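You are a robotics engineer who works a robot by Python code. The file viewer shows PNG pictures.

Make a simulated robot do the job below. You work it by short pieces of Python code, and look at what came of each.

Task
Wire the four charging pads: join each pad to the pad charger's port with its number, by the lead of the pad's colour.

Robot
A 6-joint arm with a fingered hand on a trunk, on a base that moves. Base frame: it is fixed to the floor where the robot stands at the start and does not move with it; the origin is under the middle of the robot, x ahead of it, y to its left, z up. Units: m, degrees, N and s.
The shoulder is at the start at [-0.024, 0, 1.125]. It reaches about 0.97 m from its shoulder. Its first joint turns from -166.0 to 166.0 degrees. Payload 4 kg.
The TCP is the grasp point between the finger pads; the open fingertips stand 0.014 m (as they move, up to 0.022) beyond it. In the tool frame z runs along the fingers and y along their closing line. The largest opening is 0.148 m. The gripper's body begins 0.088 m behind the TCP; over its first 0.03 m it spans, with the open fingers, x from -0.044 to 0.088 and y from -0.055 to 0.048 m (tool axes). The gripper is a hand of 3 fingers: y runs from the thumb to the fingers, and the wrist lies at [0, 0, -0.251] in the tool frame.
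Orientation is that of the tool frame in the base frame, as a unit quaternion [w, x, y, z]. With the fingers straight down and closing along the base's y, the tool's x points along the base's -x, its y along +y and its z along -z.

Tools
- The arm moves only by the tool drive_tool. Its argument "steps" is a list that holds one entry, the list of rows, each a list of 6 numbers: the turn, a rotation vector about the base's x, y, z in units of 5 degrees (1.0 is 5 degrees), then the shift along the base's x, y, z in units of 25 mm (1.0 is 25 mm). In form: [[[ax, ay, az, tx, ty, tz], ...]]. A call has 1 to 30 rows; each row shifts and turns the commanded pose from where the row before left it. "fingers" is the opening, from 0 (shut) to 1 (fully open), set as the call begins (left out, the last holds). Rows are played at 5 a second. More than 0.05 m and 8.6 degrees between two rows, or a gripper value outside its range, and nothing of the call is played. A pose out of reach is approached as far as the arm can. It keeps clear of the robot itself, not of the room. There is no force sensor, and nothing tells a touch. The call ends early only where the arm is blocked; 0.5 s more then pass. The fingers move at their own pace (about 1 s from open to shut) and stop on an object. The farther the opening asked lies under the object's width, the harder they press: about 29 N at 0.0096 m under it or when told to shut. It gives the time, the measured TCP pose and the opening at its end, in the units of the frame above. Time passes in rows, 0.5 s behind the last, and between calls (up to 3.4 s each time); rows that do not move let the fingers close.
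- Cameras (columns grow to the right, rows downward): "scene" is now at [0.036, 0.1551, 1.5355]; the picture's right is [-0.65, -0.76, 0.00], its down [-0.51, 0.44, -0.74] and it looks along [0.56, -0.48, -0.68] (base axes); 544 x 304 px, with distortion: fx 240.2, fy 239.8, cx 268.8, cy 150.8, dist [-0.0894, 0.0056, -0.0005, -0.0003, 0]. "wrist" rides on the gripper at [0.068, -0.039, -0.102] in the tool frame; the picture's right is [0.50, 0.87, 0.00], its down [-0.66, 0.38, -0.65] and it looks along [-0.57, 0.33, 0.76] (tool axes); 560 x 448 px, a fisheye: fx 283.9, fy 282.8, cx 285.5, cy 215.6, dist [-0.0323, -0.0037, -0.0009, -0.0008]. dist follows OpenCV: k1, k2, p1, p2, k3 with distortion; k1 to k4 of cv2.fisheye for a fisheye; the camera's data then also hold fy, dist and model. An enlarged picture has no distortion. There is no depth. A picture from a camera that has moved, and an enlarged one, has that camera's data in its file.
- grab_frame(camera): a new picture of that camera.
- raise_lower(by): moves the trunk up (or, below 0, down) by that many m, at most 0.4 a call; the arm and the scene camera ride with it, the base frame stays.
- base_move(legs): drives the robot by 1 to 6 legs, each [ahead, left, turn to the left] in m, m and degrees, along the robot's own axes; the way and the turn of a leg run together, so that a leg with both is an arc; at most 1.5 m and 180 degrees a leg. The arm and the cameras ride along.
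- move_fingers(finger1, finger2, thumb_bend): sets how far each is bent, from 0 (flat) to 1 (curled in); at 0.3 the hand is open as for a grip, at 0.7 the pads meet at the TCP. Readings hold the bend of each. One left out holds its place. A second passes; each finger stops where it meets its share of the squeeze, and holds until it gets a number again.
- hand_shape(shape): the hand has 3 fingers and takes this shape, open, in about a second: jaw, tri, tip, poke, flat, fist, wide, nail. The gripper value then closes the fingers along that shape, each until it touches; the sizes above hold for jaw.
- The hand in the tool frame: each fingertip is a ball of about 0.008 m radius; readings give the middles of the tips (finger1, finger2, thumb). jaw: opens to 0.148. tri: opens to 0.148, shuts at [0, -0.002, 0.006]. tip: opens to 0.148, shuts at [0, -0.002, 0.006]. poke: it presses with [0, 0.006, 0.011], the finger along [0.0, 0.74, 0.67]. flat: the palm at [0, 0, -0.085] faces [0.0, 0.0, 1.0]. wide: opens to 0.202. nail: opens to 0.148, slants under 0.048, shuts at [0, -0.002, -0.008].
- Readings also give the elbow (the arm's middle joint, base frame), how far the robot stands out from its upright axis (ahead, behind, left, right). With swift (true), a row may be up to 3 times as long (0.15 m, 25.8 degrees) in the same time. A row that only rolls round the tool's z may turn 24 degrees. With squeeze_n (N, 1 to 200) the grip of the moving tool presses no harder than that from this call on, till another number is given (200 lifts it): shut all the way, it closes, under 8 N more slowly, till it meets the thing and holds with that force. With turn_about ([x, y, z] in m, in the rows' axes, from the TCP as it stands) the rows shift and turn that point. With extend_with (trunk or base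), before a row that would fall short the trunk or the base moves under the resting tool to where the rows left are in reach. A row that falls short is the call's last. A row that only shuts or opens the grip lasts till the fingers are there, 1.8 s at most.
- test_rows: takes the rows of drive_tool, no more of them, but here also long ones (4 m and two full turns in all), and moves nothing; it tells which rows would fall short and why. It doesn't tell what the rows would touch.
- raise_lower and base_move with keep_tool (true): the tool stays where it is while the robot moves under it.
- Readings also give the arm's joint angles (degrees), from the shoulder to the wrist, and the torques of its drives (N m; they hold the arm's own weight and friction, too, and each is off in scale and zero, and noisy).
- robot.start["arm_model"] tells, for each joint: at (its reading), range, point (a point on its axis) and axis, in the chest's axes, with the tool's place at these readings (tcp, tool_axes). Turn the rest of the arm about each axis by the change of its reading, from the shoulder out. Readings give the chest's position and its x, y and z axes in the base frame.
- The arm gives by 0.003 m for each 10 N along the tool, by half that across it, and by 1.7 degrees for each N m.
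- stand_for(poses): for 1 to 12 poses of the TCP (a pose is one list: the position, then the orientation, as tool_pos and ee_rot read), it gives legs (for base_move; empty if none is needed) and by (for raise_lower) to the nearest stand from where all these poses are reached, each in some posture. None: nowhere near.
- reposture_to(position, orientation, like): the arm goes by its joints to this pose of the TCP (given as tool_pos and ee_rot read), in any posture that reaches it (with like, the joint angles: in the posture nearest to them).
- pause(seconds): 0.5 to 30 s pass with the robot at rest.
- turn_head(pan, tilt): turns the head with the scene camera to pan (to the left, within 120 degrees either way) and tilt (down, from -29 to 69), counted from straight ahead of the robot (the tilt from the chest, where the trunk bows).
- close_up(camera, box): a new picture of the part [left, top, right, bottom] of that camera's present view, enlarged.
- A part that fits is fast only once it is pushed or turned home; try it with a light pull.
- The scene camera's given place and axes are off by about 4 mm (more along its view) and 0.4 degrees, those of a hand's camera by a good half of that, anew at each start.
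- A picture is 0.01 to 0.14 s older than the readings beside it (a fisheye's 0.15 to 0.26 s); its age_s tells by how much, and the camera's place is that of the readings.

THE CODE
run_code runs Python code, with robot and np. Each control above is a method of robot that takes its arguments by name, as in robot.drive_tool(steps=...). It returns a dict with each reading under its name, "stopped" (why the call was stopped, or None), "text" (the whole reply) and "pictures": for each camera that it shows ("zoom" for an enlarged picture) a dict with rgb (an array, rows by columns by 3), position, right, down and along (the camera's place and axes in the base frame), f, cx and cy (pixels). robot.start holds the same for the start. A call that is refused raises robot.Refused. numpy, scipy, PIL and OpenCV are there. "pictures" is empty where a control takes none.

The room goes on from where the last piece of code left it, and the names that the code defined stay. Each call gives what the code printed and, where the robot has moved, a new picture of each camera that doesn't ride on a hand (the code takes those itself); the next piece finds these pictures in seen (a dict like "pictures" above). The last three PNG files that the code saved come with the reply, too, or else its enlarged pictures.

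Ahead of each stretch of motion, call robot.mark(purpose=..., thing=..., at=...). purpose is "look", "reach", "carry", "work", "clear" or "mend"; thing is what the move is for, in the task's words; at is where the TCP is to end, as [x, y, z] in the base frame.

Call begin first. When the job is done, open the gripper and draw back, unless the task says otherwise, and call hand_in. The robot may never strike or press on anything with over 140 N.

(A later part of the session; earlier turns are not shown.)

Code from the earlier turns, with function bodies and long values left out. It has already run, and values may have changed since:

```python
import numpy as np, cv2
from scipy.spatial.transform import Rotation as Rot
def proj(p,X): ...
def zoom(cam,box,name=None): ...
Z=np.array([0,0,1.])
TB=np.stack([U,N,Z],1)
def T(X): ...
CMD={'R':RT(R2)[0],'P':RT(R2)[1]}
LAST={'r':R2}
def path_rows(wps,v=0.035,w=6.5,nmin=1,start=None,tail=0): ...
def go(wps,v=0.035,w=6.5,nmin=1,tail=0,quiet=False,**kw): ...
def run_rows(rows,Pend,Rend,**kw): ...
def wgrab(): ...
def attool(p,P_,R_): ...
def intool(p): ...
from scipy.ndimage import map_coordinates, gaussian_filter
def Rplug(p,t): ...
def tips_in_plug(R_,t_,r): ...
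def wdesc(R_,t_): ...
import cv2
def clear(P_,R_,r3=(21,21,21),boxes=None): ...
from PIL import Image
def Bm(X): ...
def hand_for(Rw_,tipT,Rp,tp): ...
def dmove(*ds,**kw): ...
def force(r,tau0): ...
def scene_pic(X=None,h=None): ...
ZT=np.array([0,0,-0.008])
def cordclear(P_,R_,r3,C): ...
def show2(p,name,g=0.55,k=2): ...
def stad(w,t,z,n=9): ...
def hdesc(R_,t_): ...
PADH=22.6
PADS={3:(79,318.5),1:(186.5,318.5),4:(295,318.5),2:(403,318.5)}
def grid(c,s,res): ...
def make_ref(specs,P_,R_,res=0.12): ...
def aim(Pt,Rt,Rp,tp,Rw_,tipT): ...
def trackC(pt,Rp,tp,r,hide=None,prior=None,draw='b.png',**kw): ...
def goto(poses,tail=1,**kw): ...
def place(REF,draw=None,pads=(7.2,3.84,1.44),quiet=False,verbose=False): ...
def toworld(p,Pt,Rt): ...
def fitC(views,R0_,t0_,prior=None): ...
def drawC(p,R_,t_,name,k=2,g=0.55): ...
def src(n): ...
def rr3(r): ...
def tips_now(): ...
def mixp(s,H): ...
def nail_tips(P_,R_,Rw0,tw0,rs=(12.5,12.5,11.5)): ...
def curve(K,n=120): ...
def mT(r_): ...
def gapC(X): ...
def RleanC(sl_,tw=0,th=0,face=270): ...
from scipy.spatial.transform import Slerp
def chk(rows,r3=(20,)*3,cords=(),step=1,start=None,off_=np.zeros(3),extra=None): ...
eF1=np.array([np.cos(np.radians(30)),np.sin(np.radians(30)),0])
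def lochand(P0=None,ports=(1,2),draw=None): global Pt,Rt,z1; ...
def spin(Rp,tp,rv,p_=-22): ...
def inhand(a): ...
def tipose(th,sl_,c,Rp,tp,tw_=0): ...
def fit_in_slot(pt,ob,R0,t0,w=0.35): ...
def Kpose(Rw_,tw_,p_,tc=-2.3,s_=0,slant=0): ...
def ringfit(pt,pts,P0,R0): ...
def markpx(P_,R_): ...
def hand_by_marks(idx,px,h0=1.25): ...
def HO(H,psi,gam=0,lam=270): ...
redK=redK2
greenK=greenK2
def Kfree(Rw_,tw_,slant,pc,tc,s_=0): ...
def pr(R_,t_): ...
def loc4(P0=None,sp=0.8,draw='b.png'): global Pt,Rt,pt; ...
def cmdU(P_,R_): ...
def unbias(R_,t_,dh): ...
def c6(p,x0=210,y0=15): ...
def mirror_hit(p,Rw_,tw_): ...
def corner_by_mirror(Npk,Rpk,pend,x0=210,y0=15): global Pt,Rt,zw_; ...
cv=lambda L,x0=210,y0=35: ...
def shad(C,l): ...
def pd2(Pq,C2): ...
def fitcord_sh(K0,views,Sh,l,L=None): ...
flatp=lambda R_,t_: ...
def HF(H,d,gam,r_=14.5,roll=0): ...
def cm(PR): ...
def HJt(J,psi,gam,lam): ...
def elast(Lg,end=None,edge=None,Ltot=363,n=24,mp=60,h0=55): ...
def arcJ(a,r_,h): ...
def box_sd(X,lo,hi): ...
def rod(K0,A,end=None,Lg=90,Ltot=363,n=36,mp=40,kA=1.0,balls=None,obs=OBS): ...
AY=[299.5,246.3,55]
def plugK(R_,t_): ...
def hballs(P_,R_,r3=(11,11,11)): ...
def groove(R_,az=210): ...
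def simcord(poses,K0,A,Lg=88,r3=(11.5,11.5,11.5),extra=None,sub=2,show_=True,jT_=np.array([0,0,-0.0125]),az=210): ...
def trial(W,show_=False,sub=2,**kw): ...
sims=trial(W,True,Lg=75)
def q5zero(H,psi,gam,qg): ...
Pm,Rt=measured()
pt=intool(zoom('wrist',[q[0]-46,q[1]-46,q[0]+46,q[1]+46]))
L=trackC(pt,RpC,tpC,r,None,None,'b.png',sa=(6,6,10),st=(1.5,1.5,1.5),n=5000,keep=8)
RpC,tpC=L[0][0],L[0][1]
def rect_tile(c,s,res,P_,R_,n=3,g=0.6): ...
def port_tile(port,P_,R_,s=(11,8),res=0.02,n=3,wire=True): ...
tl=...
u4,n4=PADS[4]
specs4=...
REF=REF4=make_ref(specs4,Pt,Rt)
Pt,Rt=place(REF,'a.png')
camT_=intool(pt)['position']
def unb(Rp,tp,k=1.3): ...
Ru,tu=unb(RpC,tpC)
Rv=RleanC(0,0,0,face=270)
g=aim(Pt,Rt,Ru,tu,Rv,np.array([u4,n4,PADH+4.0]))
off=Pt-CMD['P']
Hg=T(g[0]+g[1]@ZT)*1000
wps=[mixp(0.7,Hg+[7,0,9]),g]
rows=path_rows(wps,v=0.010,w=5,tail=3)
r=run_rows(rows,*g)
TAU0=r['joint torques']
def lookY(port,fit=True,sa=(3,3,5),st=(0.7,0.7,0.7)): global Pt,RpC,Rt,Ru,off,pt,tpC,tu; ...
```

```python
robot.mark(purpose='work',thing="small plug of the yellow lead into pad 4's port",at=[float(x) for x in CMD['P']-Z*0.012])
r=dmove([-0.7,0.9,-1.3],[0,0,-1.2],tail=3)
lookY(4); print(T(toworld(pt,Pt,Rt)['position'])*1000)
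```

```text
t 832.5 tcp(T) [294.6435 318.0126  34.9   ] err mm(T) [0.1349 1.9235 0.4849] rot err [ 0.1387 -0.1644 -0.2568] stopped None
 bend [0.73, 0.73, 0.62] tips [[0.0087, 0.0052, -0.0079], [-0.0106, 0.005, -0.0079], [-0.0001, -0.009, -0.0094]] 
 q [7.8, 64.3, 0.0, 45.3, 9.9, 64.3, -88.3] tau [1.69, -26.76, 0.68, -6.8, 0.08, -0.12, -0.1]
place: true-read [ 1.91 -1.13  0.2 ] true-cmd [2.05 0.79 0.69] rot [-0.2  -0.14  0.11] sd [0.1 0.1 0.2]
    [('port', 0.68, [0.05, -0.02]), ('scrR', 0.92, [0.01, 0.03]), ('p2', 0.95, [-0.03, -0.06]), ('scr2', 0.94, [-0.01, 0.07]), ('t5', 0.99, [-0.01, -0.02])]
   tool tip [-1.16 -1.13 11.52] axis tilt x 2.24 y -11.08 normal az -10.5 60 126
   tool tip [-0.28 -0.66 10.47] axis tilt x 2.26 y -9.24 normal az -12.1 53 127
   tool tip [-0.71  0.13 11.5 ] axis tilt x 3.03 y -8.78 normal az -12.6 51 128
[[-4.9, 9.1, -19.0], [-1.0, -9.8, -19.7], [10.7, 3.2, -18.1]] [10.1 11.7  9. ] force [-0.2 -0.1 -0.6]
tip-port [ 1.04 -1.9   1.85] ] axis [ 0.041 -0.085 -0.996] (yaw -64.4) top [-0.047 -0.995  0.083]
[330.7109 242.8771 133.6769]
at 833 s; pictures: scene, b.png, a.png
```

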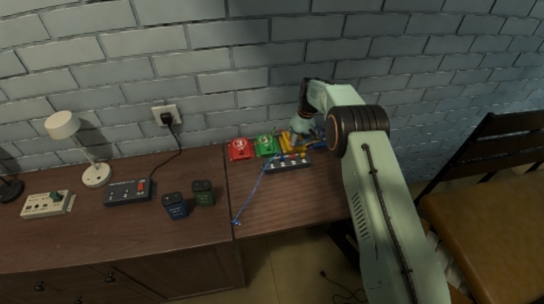

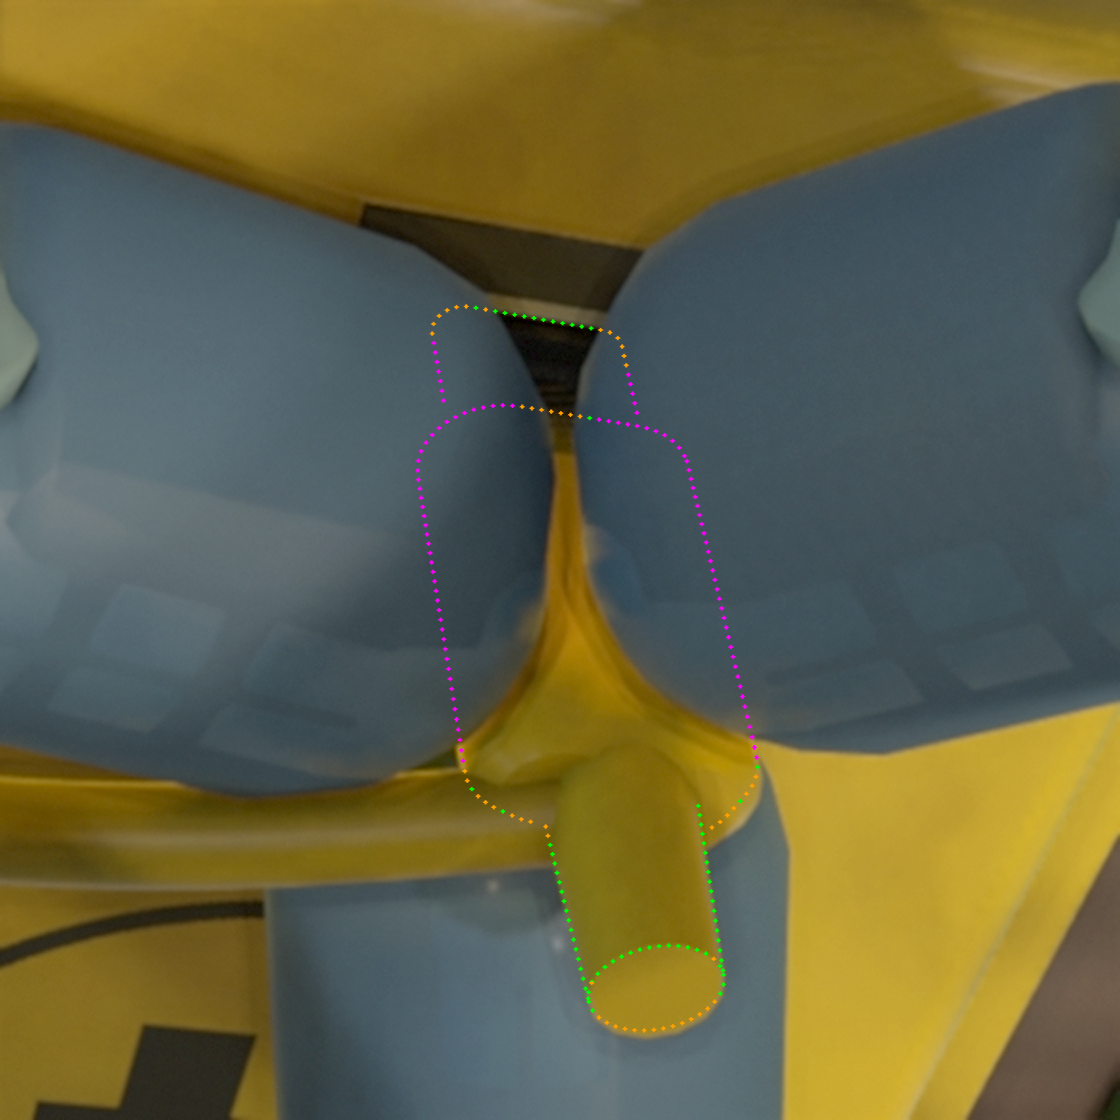

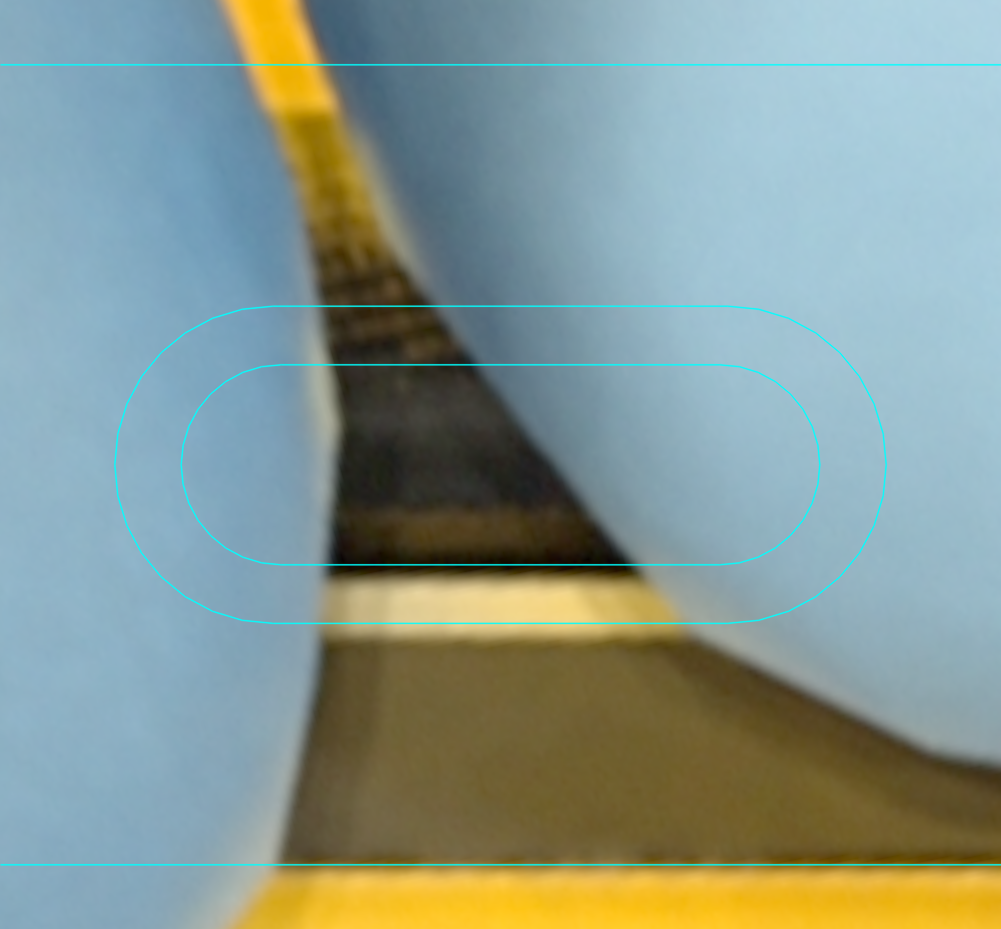

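```python
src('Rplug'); 
def Rhand(tx,ty,az):
    a=np.array([np.tan(np.radians(tx)),np.tan(np.radians(ty)),1.]); a/=np.linalg.norm(a); return Rplug(a,np.array([np.cos(np.radians(az)),np.sin(np.radians(az)),0]))
RpC=Rhand(-1.18,-8.28,-12.7); tpC=np.array([-3.92,0.97,12.6])/1000; print(hdesc(RpC,tpC))
def unb(Rp,tp,k=3.65):
    m=tp-Rp[:,2]*0.005; d=camT_-m; return Rp,tp+d/np.linalg.norm(d)*k/1000
Ru,tu=unb(RpC,tpC); print('tip-port',(T(Pt+Rt@tu)*1000-np.r_[PADS[4],PADH]).round(2))
r=dmove([-0.1,0,-1.3],[0,0,-1.3],[0,0,-1.2],tail=3)
lookY(4,fit=False)
```

```text
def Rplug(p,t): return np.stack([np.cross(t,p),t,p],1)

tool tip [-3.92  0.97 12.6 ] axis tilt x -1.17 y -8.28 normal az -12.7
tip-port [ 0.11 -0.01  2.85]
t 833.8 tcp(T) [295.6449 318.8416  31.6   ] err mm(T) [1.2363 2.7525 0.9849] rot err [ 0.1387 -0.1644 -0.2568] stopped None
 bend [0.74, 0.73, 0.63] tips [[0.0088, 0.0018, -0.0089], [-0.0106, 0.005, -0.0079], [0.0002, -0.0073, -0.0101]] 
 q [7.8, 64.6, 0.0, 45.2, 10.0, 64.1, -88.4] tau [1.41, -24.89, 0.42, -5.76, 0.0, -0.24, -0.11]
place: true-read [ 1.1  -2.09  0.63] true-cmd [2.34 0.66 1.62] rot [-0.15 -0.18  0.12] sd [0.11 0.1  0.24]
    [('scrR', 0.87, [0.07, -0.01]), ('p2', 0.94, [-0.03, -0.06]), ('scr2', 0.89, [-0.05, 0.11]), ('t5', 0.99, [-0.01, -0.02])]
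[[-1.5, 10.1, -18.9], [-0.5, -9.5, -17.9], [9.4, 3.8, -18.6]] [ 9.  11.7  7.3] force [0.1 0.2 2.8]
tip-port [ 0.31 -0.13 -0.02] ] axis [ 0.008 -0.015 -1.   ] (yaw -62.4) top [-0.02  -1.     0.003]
at 834 s; pictures: scene, b.png, a.png
```

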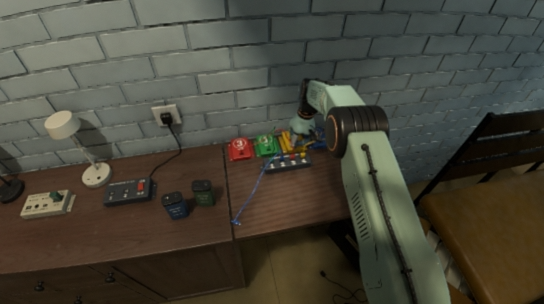

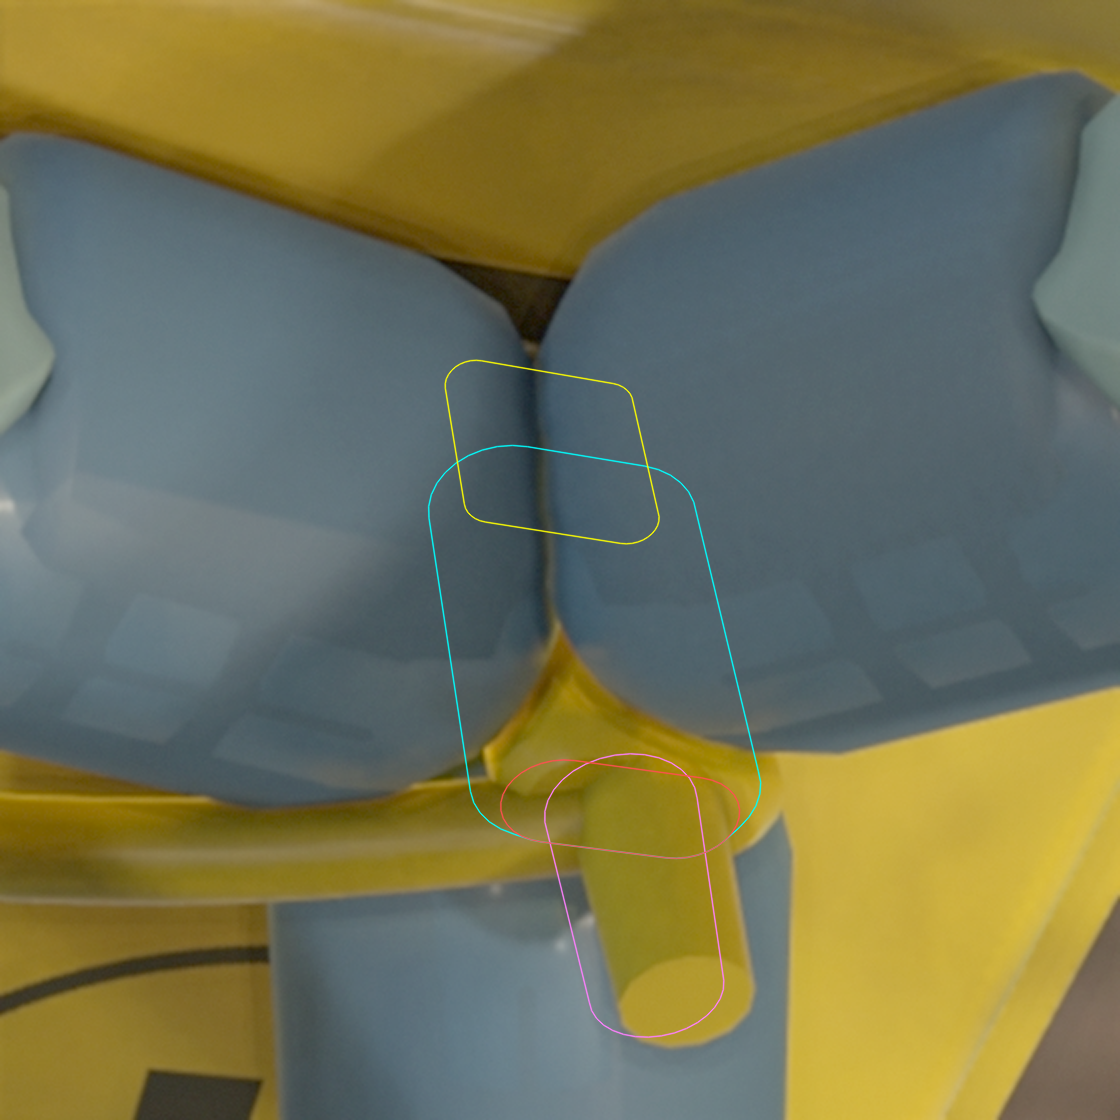

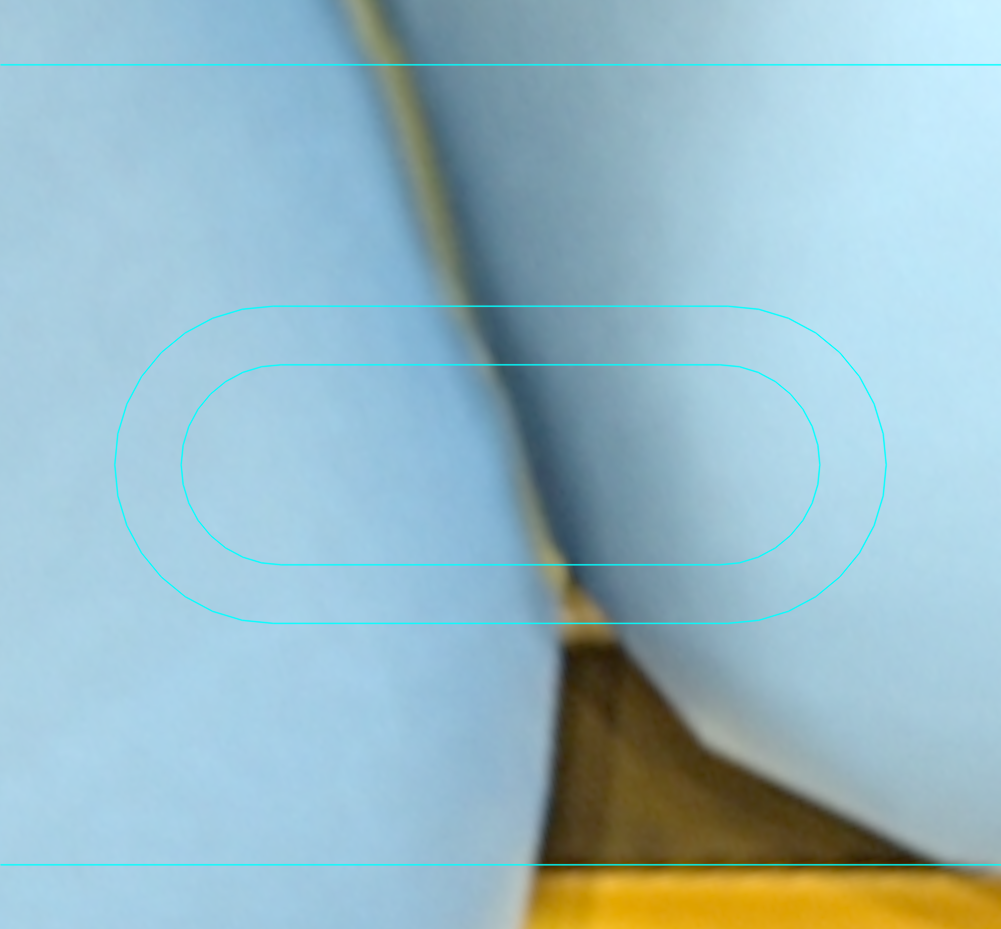

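```python
q=proj(intool(wgrab()),tpC-RpC[:,2]*0.026)[0]
acc=[zoom('wrist',[q[0]-23,q[1]-23,q[0]+23,q[1]+23]) for i in range(5)]; pz=intool(acc[0]); pz['rgb']=np.mean([a['rgb'] for a in acc],0).astype(np.uint8); show2(pz,'a.png',0.8,2)
zs=scene_pic(Bm([295,318,35])[0],10); show2(zs,'c.png',0.7,2)
print((tips_now()*1000).round(1).tolist())
```

```text
[[7.2, 2.4, -9.4], [-12.8, 4.4, -8.4], [-1.8, -8.5, -10.4]]
at 834 s; pictures: scene, a.png, c.png
```

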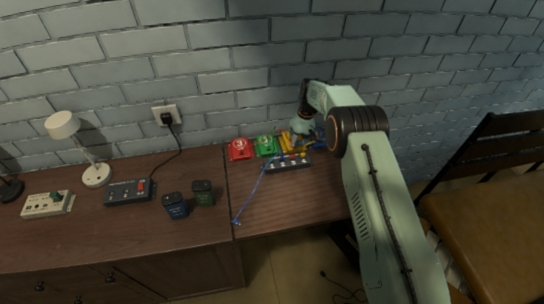

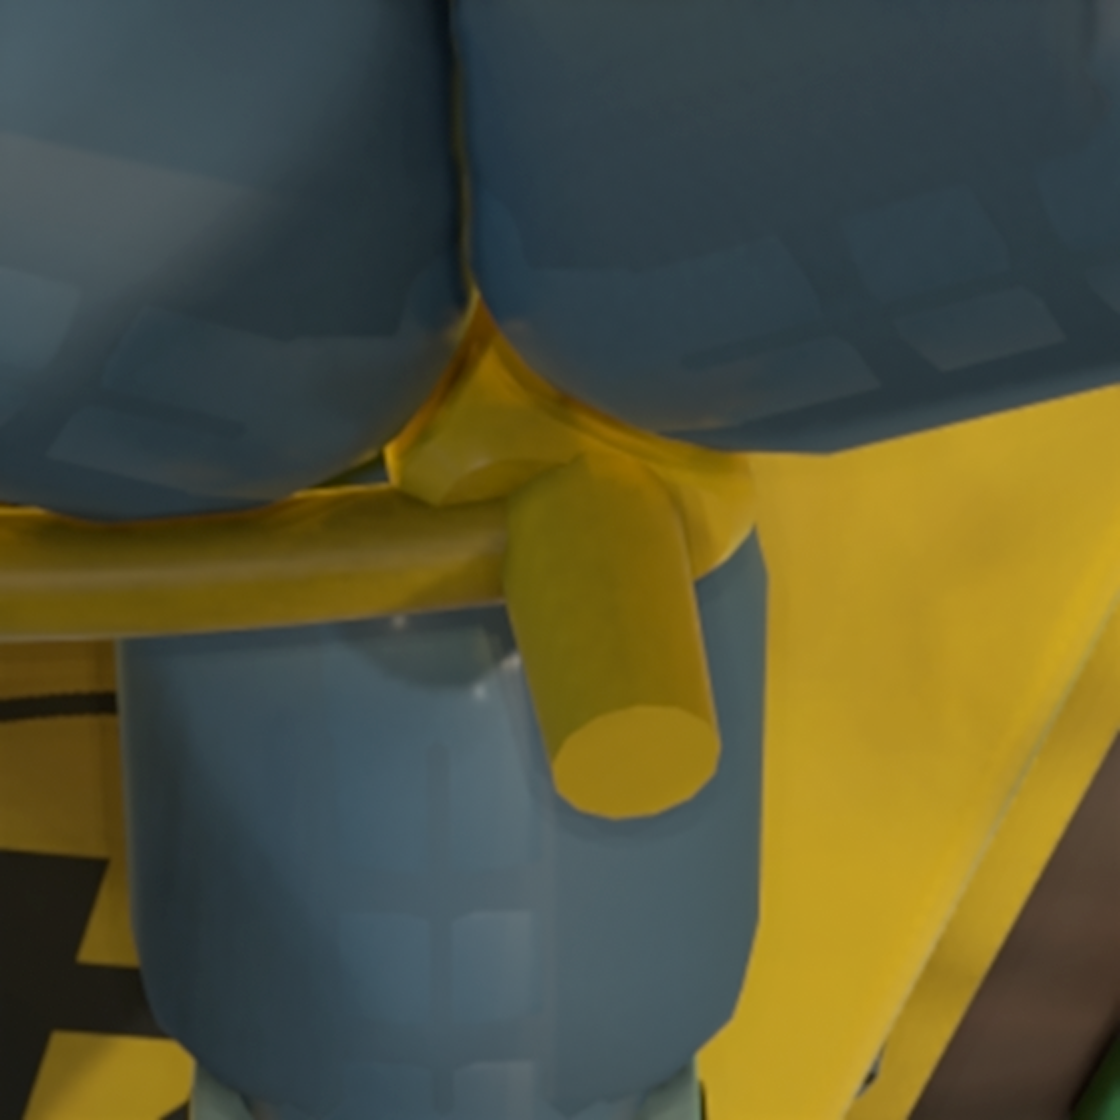

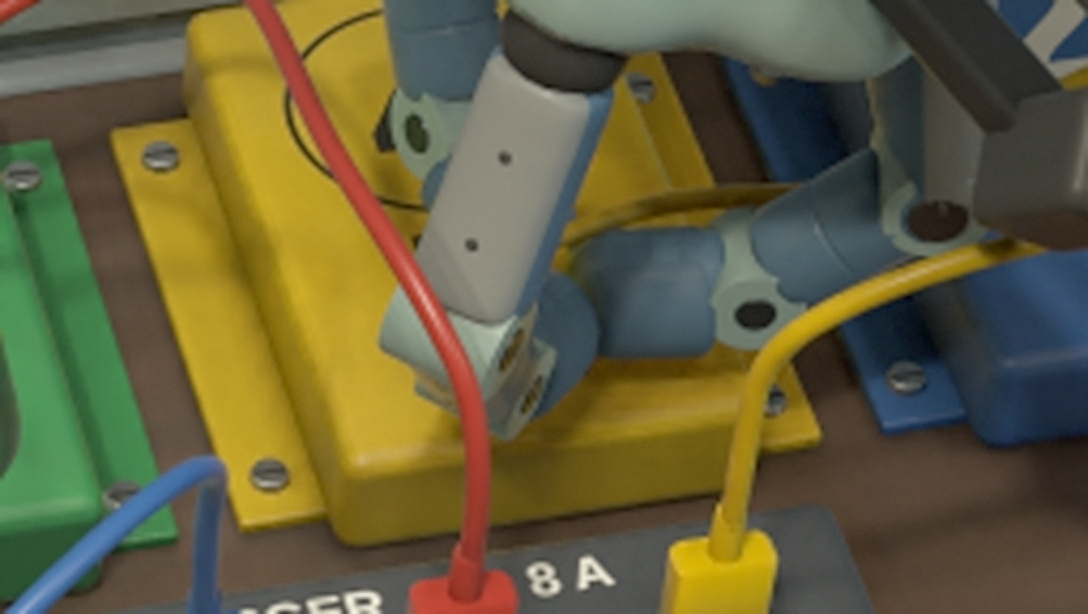

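```python
I=rect_tile(np.r_[u4+0.0,n4+1.0,PADH],(3.0,5.0),0.009,Pt,Rt,n=14,g=0.7)
J=I.astype(float); ch=((J[...,0]+J[...,1])/2-J[...,2]); ch=np.clip((ch+45)*2.6,0,255).astype(np.uint8)
out=np.hstack([I,np.stack([ch]*3,2)])
for n_ in range(-3,6): y=int((6.0-n_)/0.009); cv2.putText(out,str(n_),(0,y+5),0,0.6,(255,0,0),2); cv2.line(out,(25,y),(60,y),(255,0,0),1)
Image.fromarray(out).save('a.png')
obt={'end':[(552,768),(572,730),(640,705),(700,716),(720,748),(692,795),(625,818),(562,797)],'rel':[(508,595),(531,690),(691,560),(710,690)],'body':[(385,450),(390,478),(752,470),(756,520),(735,556),(697,579)]}
for az in (-12,-4,4):
    R0=Rhand(-1.2,-9,az); R1,t1,s=fitC([(pz,obt,2.0)],R0,tpC); print(hdesc(R1,t1),s.sd.round(2),round(s.cost,1)); print('   ',wdesc(Rt@R1,Pt+Rt@unb(R1,t1)[1]))
drawC(pz,R1,t1,'b.png',g=0.8);
```

```text
tool tip [-3.42  1.48 11.91] axis tilt x -1.38 y -8.91 normal az -14.2 [1.43 0.9  1.41 0.54 1.11 6.78] 1.6
    tip [295.49 318.32  23.34] axis [ 0.02  -0.014 -1.   ] (yaw -36.3) top [ 0.006 -1.     0.002]
tool tip [-3.35  1.43 11.69] axis tilt x -1.61 y -8.77 normal az -13.5 [1.64 1.02 1.6  0.5  1.1  7.49] 1.6
    tip [295.55 318.24  23.56] axis [ 0.018 -0.01  -1.   ] (yaw -28.5) top [-0.004 -1.     0.02 ]
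tool tip [-3.18  1.32 11.36] axis tilt x -1.82 y -8.63 normal az -12.4 [1.54 0.97 1.51 0.47 1.02 6.64] 1.7
    tip [295.66 318.05  23.87] axis [ 0.017 -0.006 -1.   ] (yaw -18.7) top [-0.02  -0.999  0.037]
at 834 s; pictures: a.png, b.png
```

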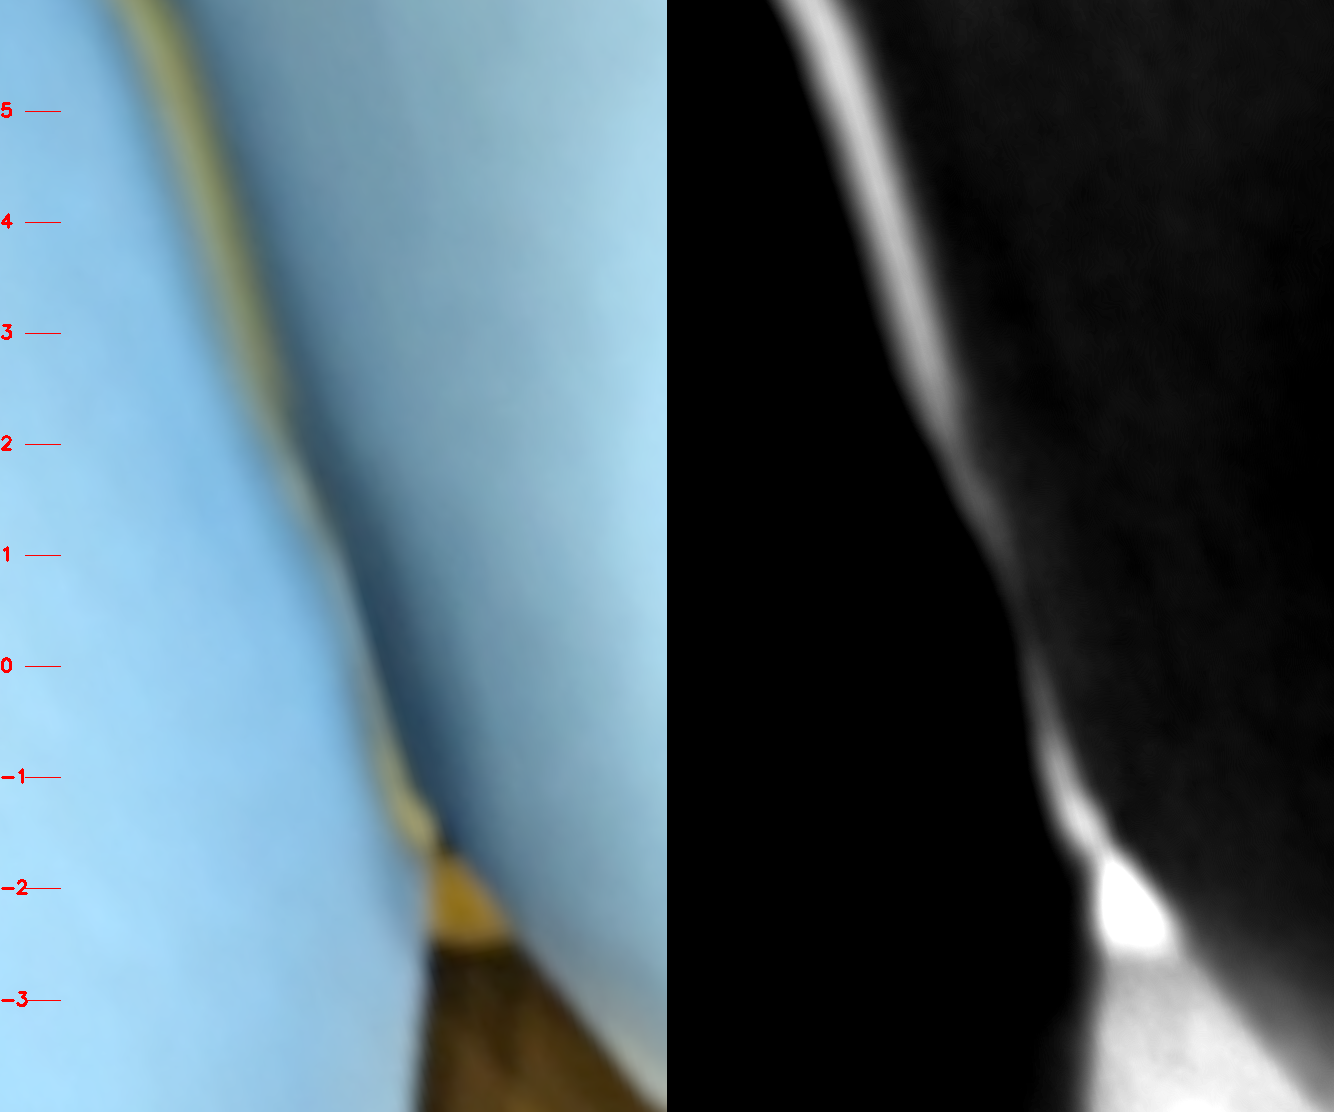

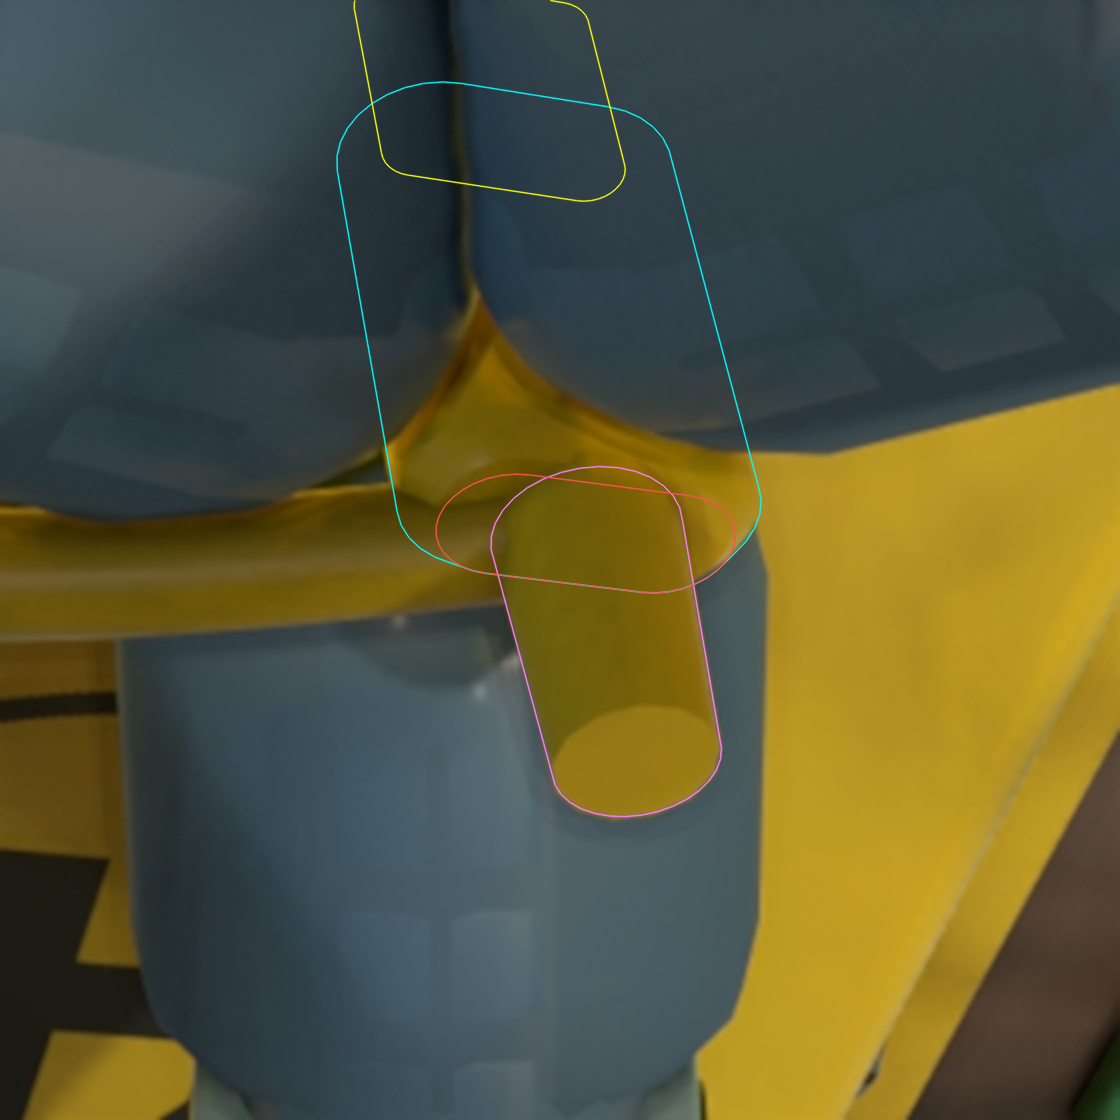

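```python
RpC=Rhand(-1.4,-9.0,-9); tpC=np.array([-3.75,1.55,12.5])/1000; Ru,tu=unb(RpC,tpC)
def twist(seq,pv,tail=3,**kw):
    X=CMD['P']+CMD['R']@pv; poses=[]
    for rv,d_ in seq:
        Rf=Rot.from_rotvec(TB@np.radians(np.array(rv,float))).as_matrix()@CMD['R']; poses.append((X+TB@np.array(d_,float)/1000-Rf@pv,Rf))
    return goto(poses,tail=tail,**kw)
r=twist([([0,0,1.5],[0,0.2,0]),([0,0,3.2],[-0.1,0.5,-0.2]),([0,0,4.2],[-0.1,0.6,-0.5])],tu)
def lookS(port):
    global Pt,Rt,off,pz
    r=LAST['r']; Pt,Rt=place(REF); off=Pt-CMD['P']; print(rr3(r),'force',(force(r,TAU0)@TB).round(1),'rigid tip-port',(T(Pt+Rt@tu)*1000-np.r_[PADS[port],PADH]).round(2))
    I=rect_tile(np.r_[PADS[port][0],PADS[port][1]+1.0,PADH],(4.0,5.0),0.009,Pt,Rt,n=10,g=0.7)
    for n_ in range(-3,6): y=int((6.0-n_)/0.009); cv2.putText(I,str(n_),(0,y+5),0,0.6,(255,0,0),2); cv2.line(I,(25,y),(60,y),(255,0,0),1)
    Image.fromarray(I).save('a.png')
    q=proj(intool(wgrab()),np.array([0,0,-0.004]))[0]
    acc=[zoom('wrist',[q[0]-46,q[1]-46,q[0]+46,q[1]+46]) for i in range(3)]; pz=intool(acc[0]); pz['rgb']=np.mean([a['rgb'] for a in acc],0).astype(np.uint8); drawC(pz,RpC,tpC,'b.png',g=0.75)
lookS(4)
```

```text
t 835.1 tcp(T) [295.7113 318.9664  31.1   ] err mm(T) [1.2663 2.1699 0.9849] rot err [ 0.4405 -0.142  -0.3243] stopped None
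 bend [0.74, 0.73, 0.63] tips [[0.0088, 0.0018, -0.0089], [-0.011, 0.0052, -0.0089], [0.0002, -0.0073, -0.0101]] 
 q [7.8, 65.1, 0.0, 44.2, 9.9, 64.9, -92.5] tau [0.59, -23.53, 0.32, -4.73, 0.25, -0.14, -0.15]
place: true-read [ 1.18 -2.1   0.5 ] true-cmd [2.45 0.07 1.48] rot [-0.17 -0.19  0.13] sd [0.11 0.09 0.22]
    [('scrR', 0.91, [0.02, 0.01]), ('p2', 0.95, [-0.01, -0.06]), ('scr2', 0.96, [-0.05, 0.08]), ('t5', 0.99, [0.0, -0.01])]
[ 9.  12.2  7.3] force [-0.5  1.4  5.1] rigid tip-port [-0.25 -0.1  -0.47]
at 835 s; pictures: scene, a.png, b.png
```

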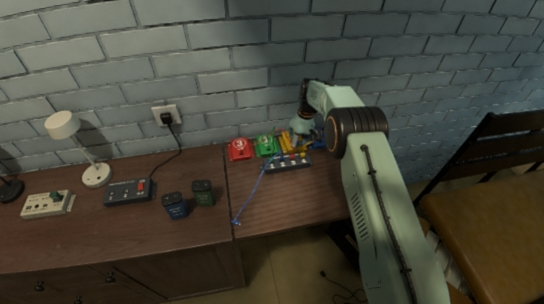

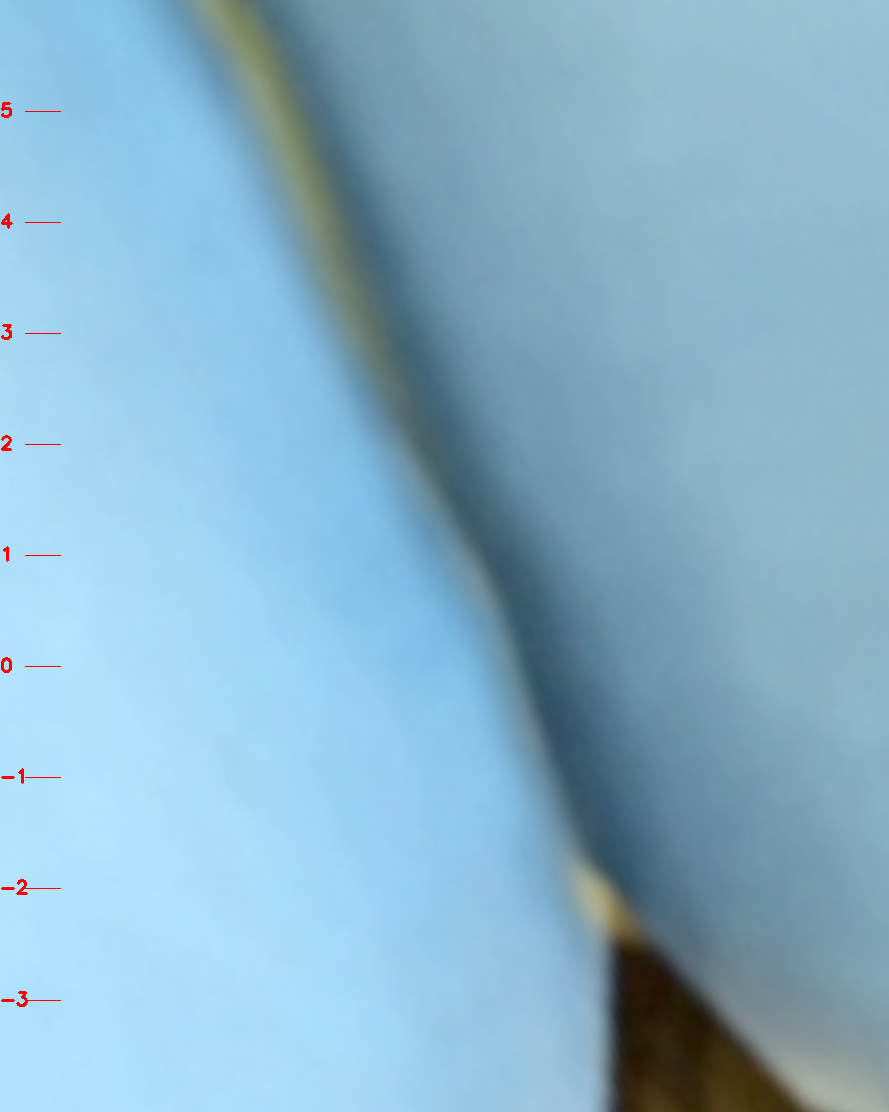

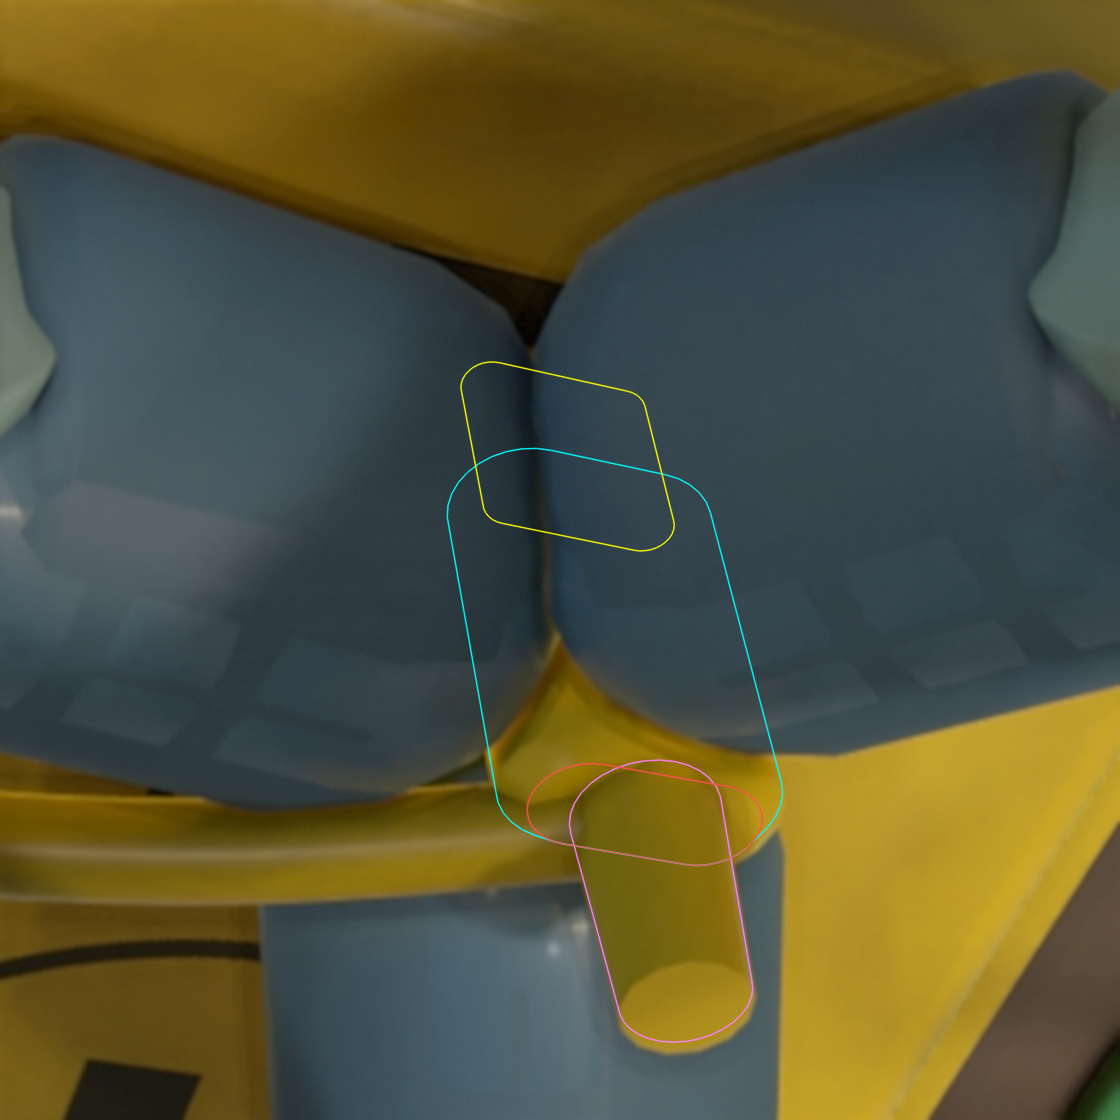

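```python
RpK=Rhand(0,0,-30); tpK=np.array([-1.6,1.7,12.6])/1000
Rs0,ts0=Rv,Bm([u4,n4,PADH-0.8])[0]
gK=hand_for(Rs0,np.array([u4,n4,PADH-0.8]),RpK,tpK); print(T(gK[0]+gK[1]@ZT)*1000,(gK[1]@eF1)@TB,T(Pt+Rt@ZT)*1000)
offU=TB@np.array([2.1,0.6,0.6])/1000; dRt=Rt@CMD['R'].T
gKc=(gK[0]-offU,dRt.T@gK[1])
X0=CMD['P']+CMD['R']@ZT; Ru1=Rot.from_rotvec(Z*np.radians(-4)).as_matrix()@CMD['R']; g1=(X0+TB@np.array([0.1,-0.4,1.3])/1000-Ru1@ZT,Ru1)
rows=path_rows([gKc],v=0.004,w=5,start=g1,tail=3)
chk(rows,(14,)*3,[redK],start=g1,off_=offU,extra=lambda P_,R_:gapC(np.array(nail_tips(P_,dRt@R_,Rs0,ts0,(14,14,14)))))
X,e=rod(sims[-1],AY,np.array([u4,n4,46.3]),88,355); d=X[-1]-np.array([u4,n4,46.3]); print('force dir',(d/np.linalg.norm(d)).round(2),(400*np.linalg.norm(d)).round(0),'mm of cord weight; end dir',((X[-2]-X[-1])/9.86).round(2))
```

```text
[296.3422 316.5844  42.4   ] [-0.866 -0.5    0.   ] [297.9872 316.9119  39.5208]
[298. 317.  40.] {'pad4': (7.2, 38), 'table': 29.8} [(8.6, 14)] [  8.  64.   0.  46.   9.  64. -87.] [1.9 0.6 3. ]
[297. 317.  41.] {'pad4': (8.0, 38), 'table': 30.6} [(5.7, 15)] [  7.  64.   0.  47.   8.  63. -83.] [1.9 0.7 2.9]
[297. 317.  41.] {'pad4': (9.0, 38), 'table': 31.6} [(2.0, 15)] [  6.  63.   0.  48.   6.  62. -78.] [1.8 0.7 2.9]
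[297. 317.  42.] {'pad4': (10.0, 38), 'table': 32.6} [(-1.6, 15)] [  6.  63.   0.  48.   4.  62. -72.] [1.9 0.7 2.8]
[297. 317.  42.] {'pad4': (10.8, 38), 'table': 33.4} [(-4.6, 15)] [  5.  63.   0.  48.   2.  62. -68.] [1.9 0.7 2.8]
[296. 317.  42.] {'pad4': (11.1, 19), 'table': 33.7} [(-6.0, 15)] [  5.  63.   0.  48.   1.  62. -66.] [1.9 0.7 2.8]
rows 9 bad 0
force dir [-0.02  0.28 -0.96] 199.0 mm of cord weight; end dir [-0.83 -0.11 -0.54]
at 835 s; pictures: none, as the robot has not moved
```

```python
robot.mark(purpose='reach',thing="small plug of the yellow lead: firmer grip to push it home",at=[float(x) for x in gKc[0]])
r=go([g1],v=0.001,w=2.5,tail=0)
rows=[[0.]*6]*2+path_rows([gKc],v=0.004,w=5,tail=3)
r=run_rows(rows,*gKc,fingers=0.083,squeeze_n=200); TAU0=r['joint torques']
RpC,tpC=RpK,tpK+np.array([-1.8,1.0,2.8])/1000*0.6
lookS(4); show2(pz,'c.png',0.7,2)
```

```text
t 836.1 tcp(T) [295.8654 318.8044  31.2   ] err mm(T) [ 1.3239  2.3283 -0.2151] rot err [-0.0706  0.0562 -0.079 ] stopped None
 bend [0.74, 0.73, 0.63] tips [[0.0088, 0.0018, -0.0089], [-0.011, 0.0052, -0.0089], [0.0002, -0.0073, -0.0101]] 
 q [7.8, 64.8, 0.0, 44.9, 10.1, 64.5, -88.9] tau [1.91, -26.72, 0.57, -5.78, 0.08, -0.16, -0.06]
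t 838.9 tcp(T) [295.7594 317.0989  33.8   ] err mm(T) [1.5171 1.1145 0.    ] rot err [ 0.0601 -0.1897 -0.2175] stopped None
 bend [0.72, 0.72, 0.6] tips [[0.0119, 0.0071, -0.0082], [-0.0123, 0.0068, -0.0077], [-0.0007, -0.0144, -0.0082]] 
 q [4.9, 63.4, 0.0, 46.8, 0.8, 62.5, -65.4] tau [1.54, -26.25, 0.19, -7.06, -0.1, -0.2, -0.12]
place: true-read [0.22 0.19 0.65] true-cmd [1.73 1.31 0.65] rot [-0.   -0.21  0.09] sd [0.08 0.12 0.22]
    [('port', 0.66, [0.01, -0.01]), ('scr1', 0.77, [-0.07, 0.02]), ('t5', 0.99, [0.01, 0.02])]
[13.9 14.1 14.4] force [0. 0. 0.] rigid tip-port [0.82 0.29 2.28]
at 839 s; pictures: scene, a.png, b.png, c.png
```

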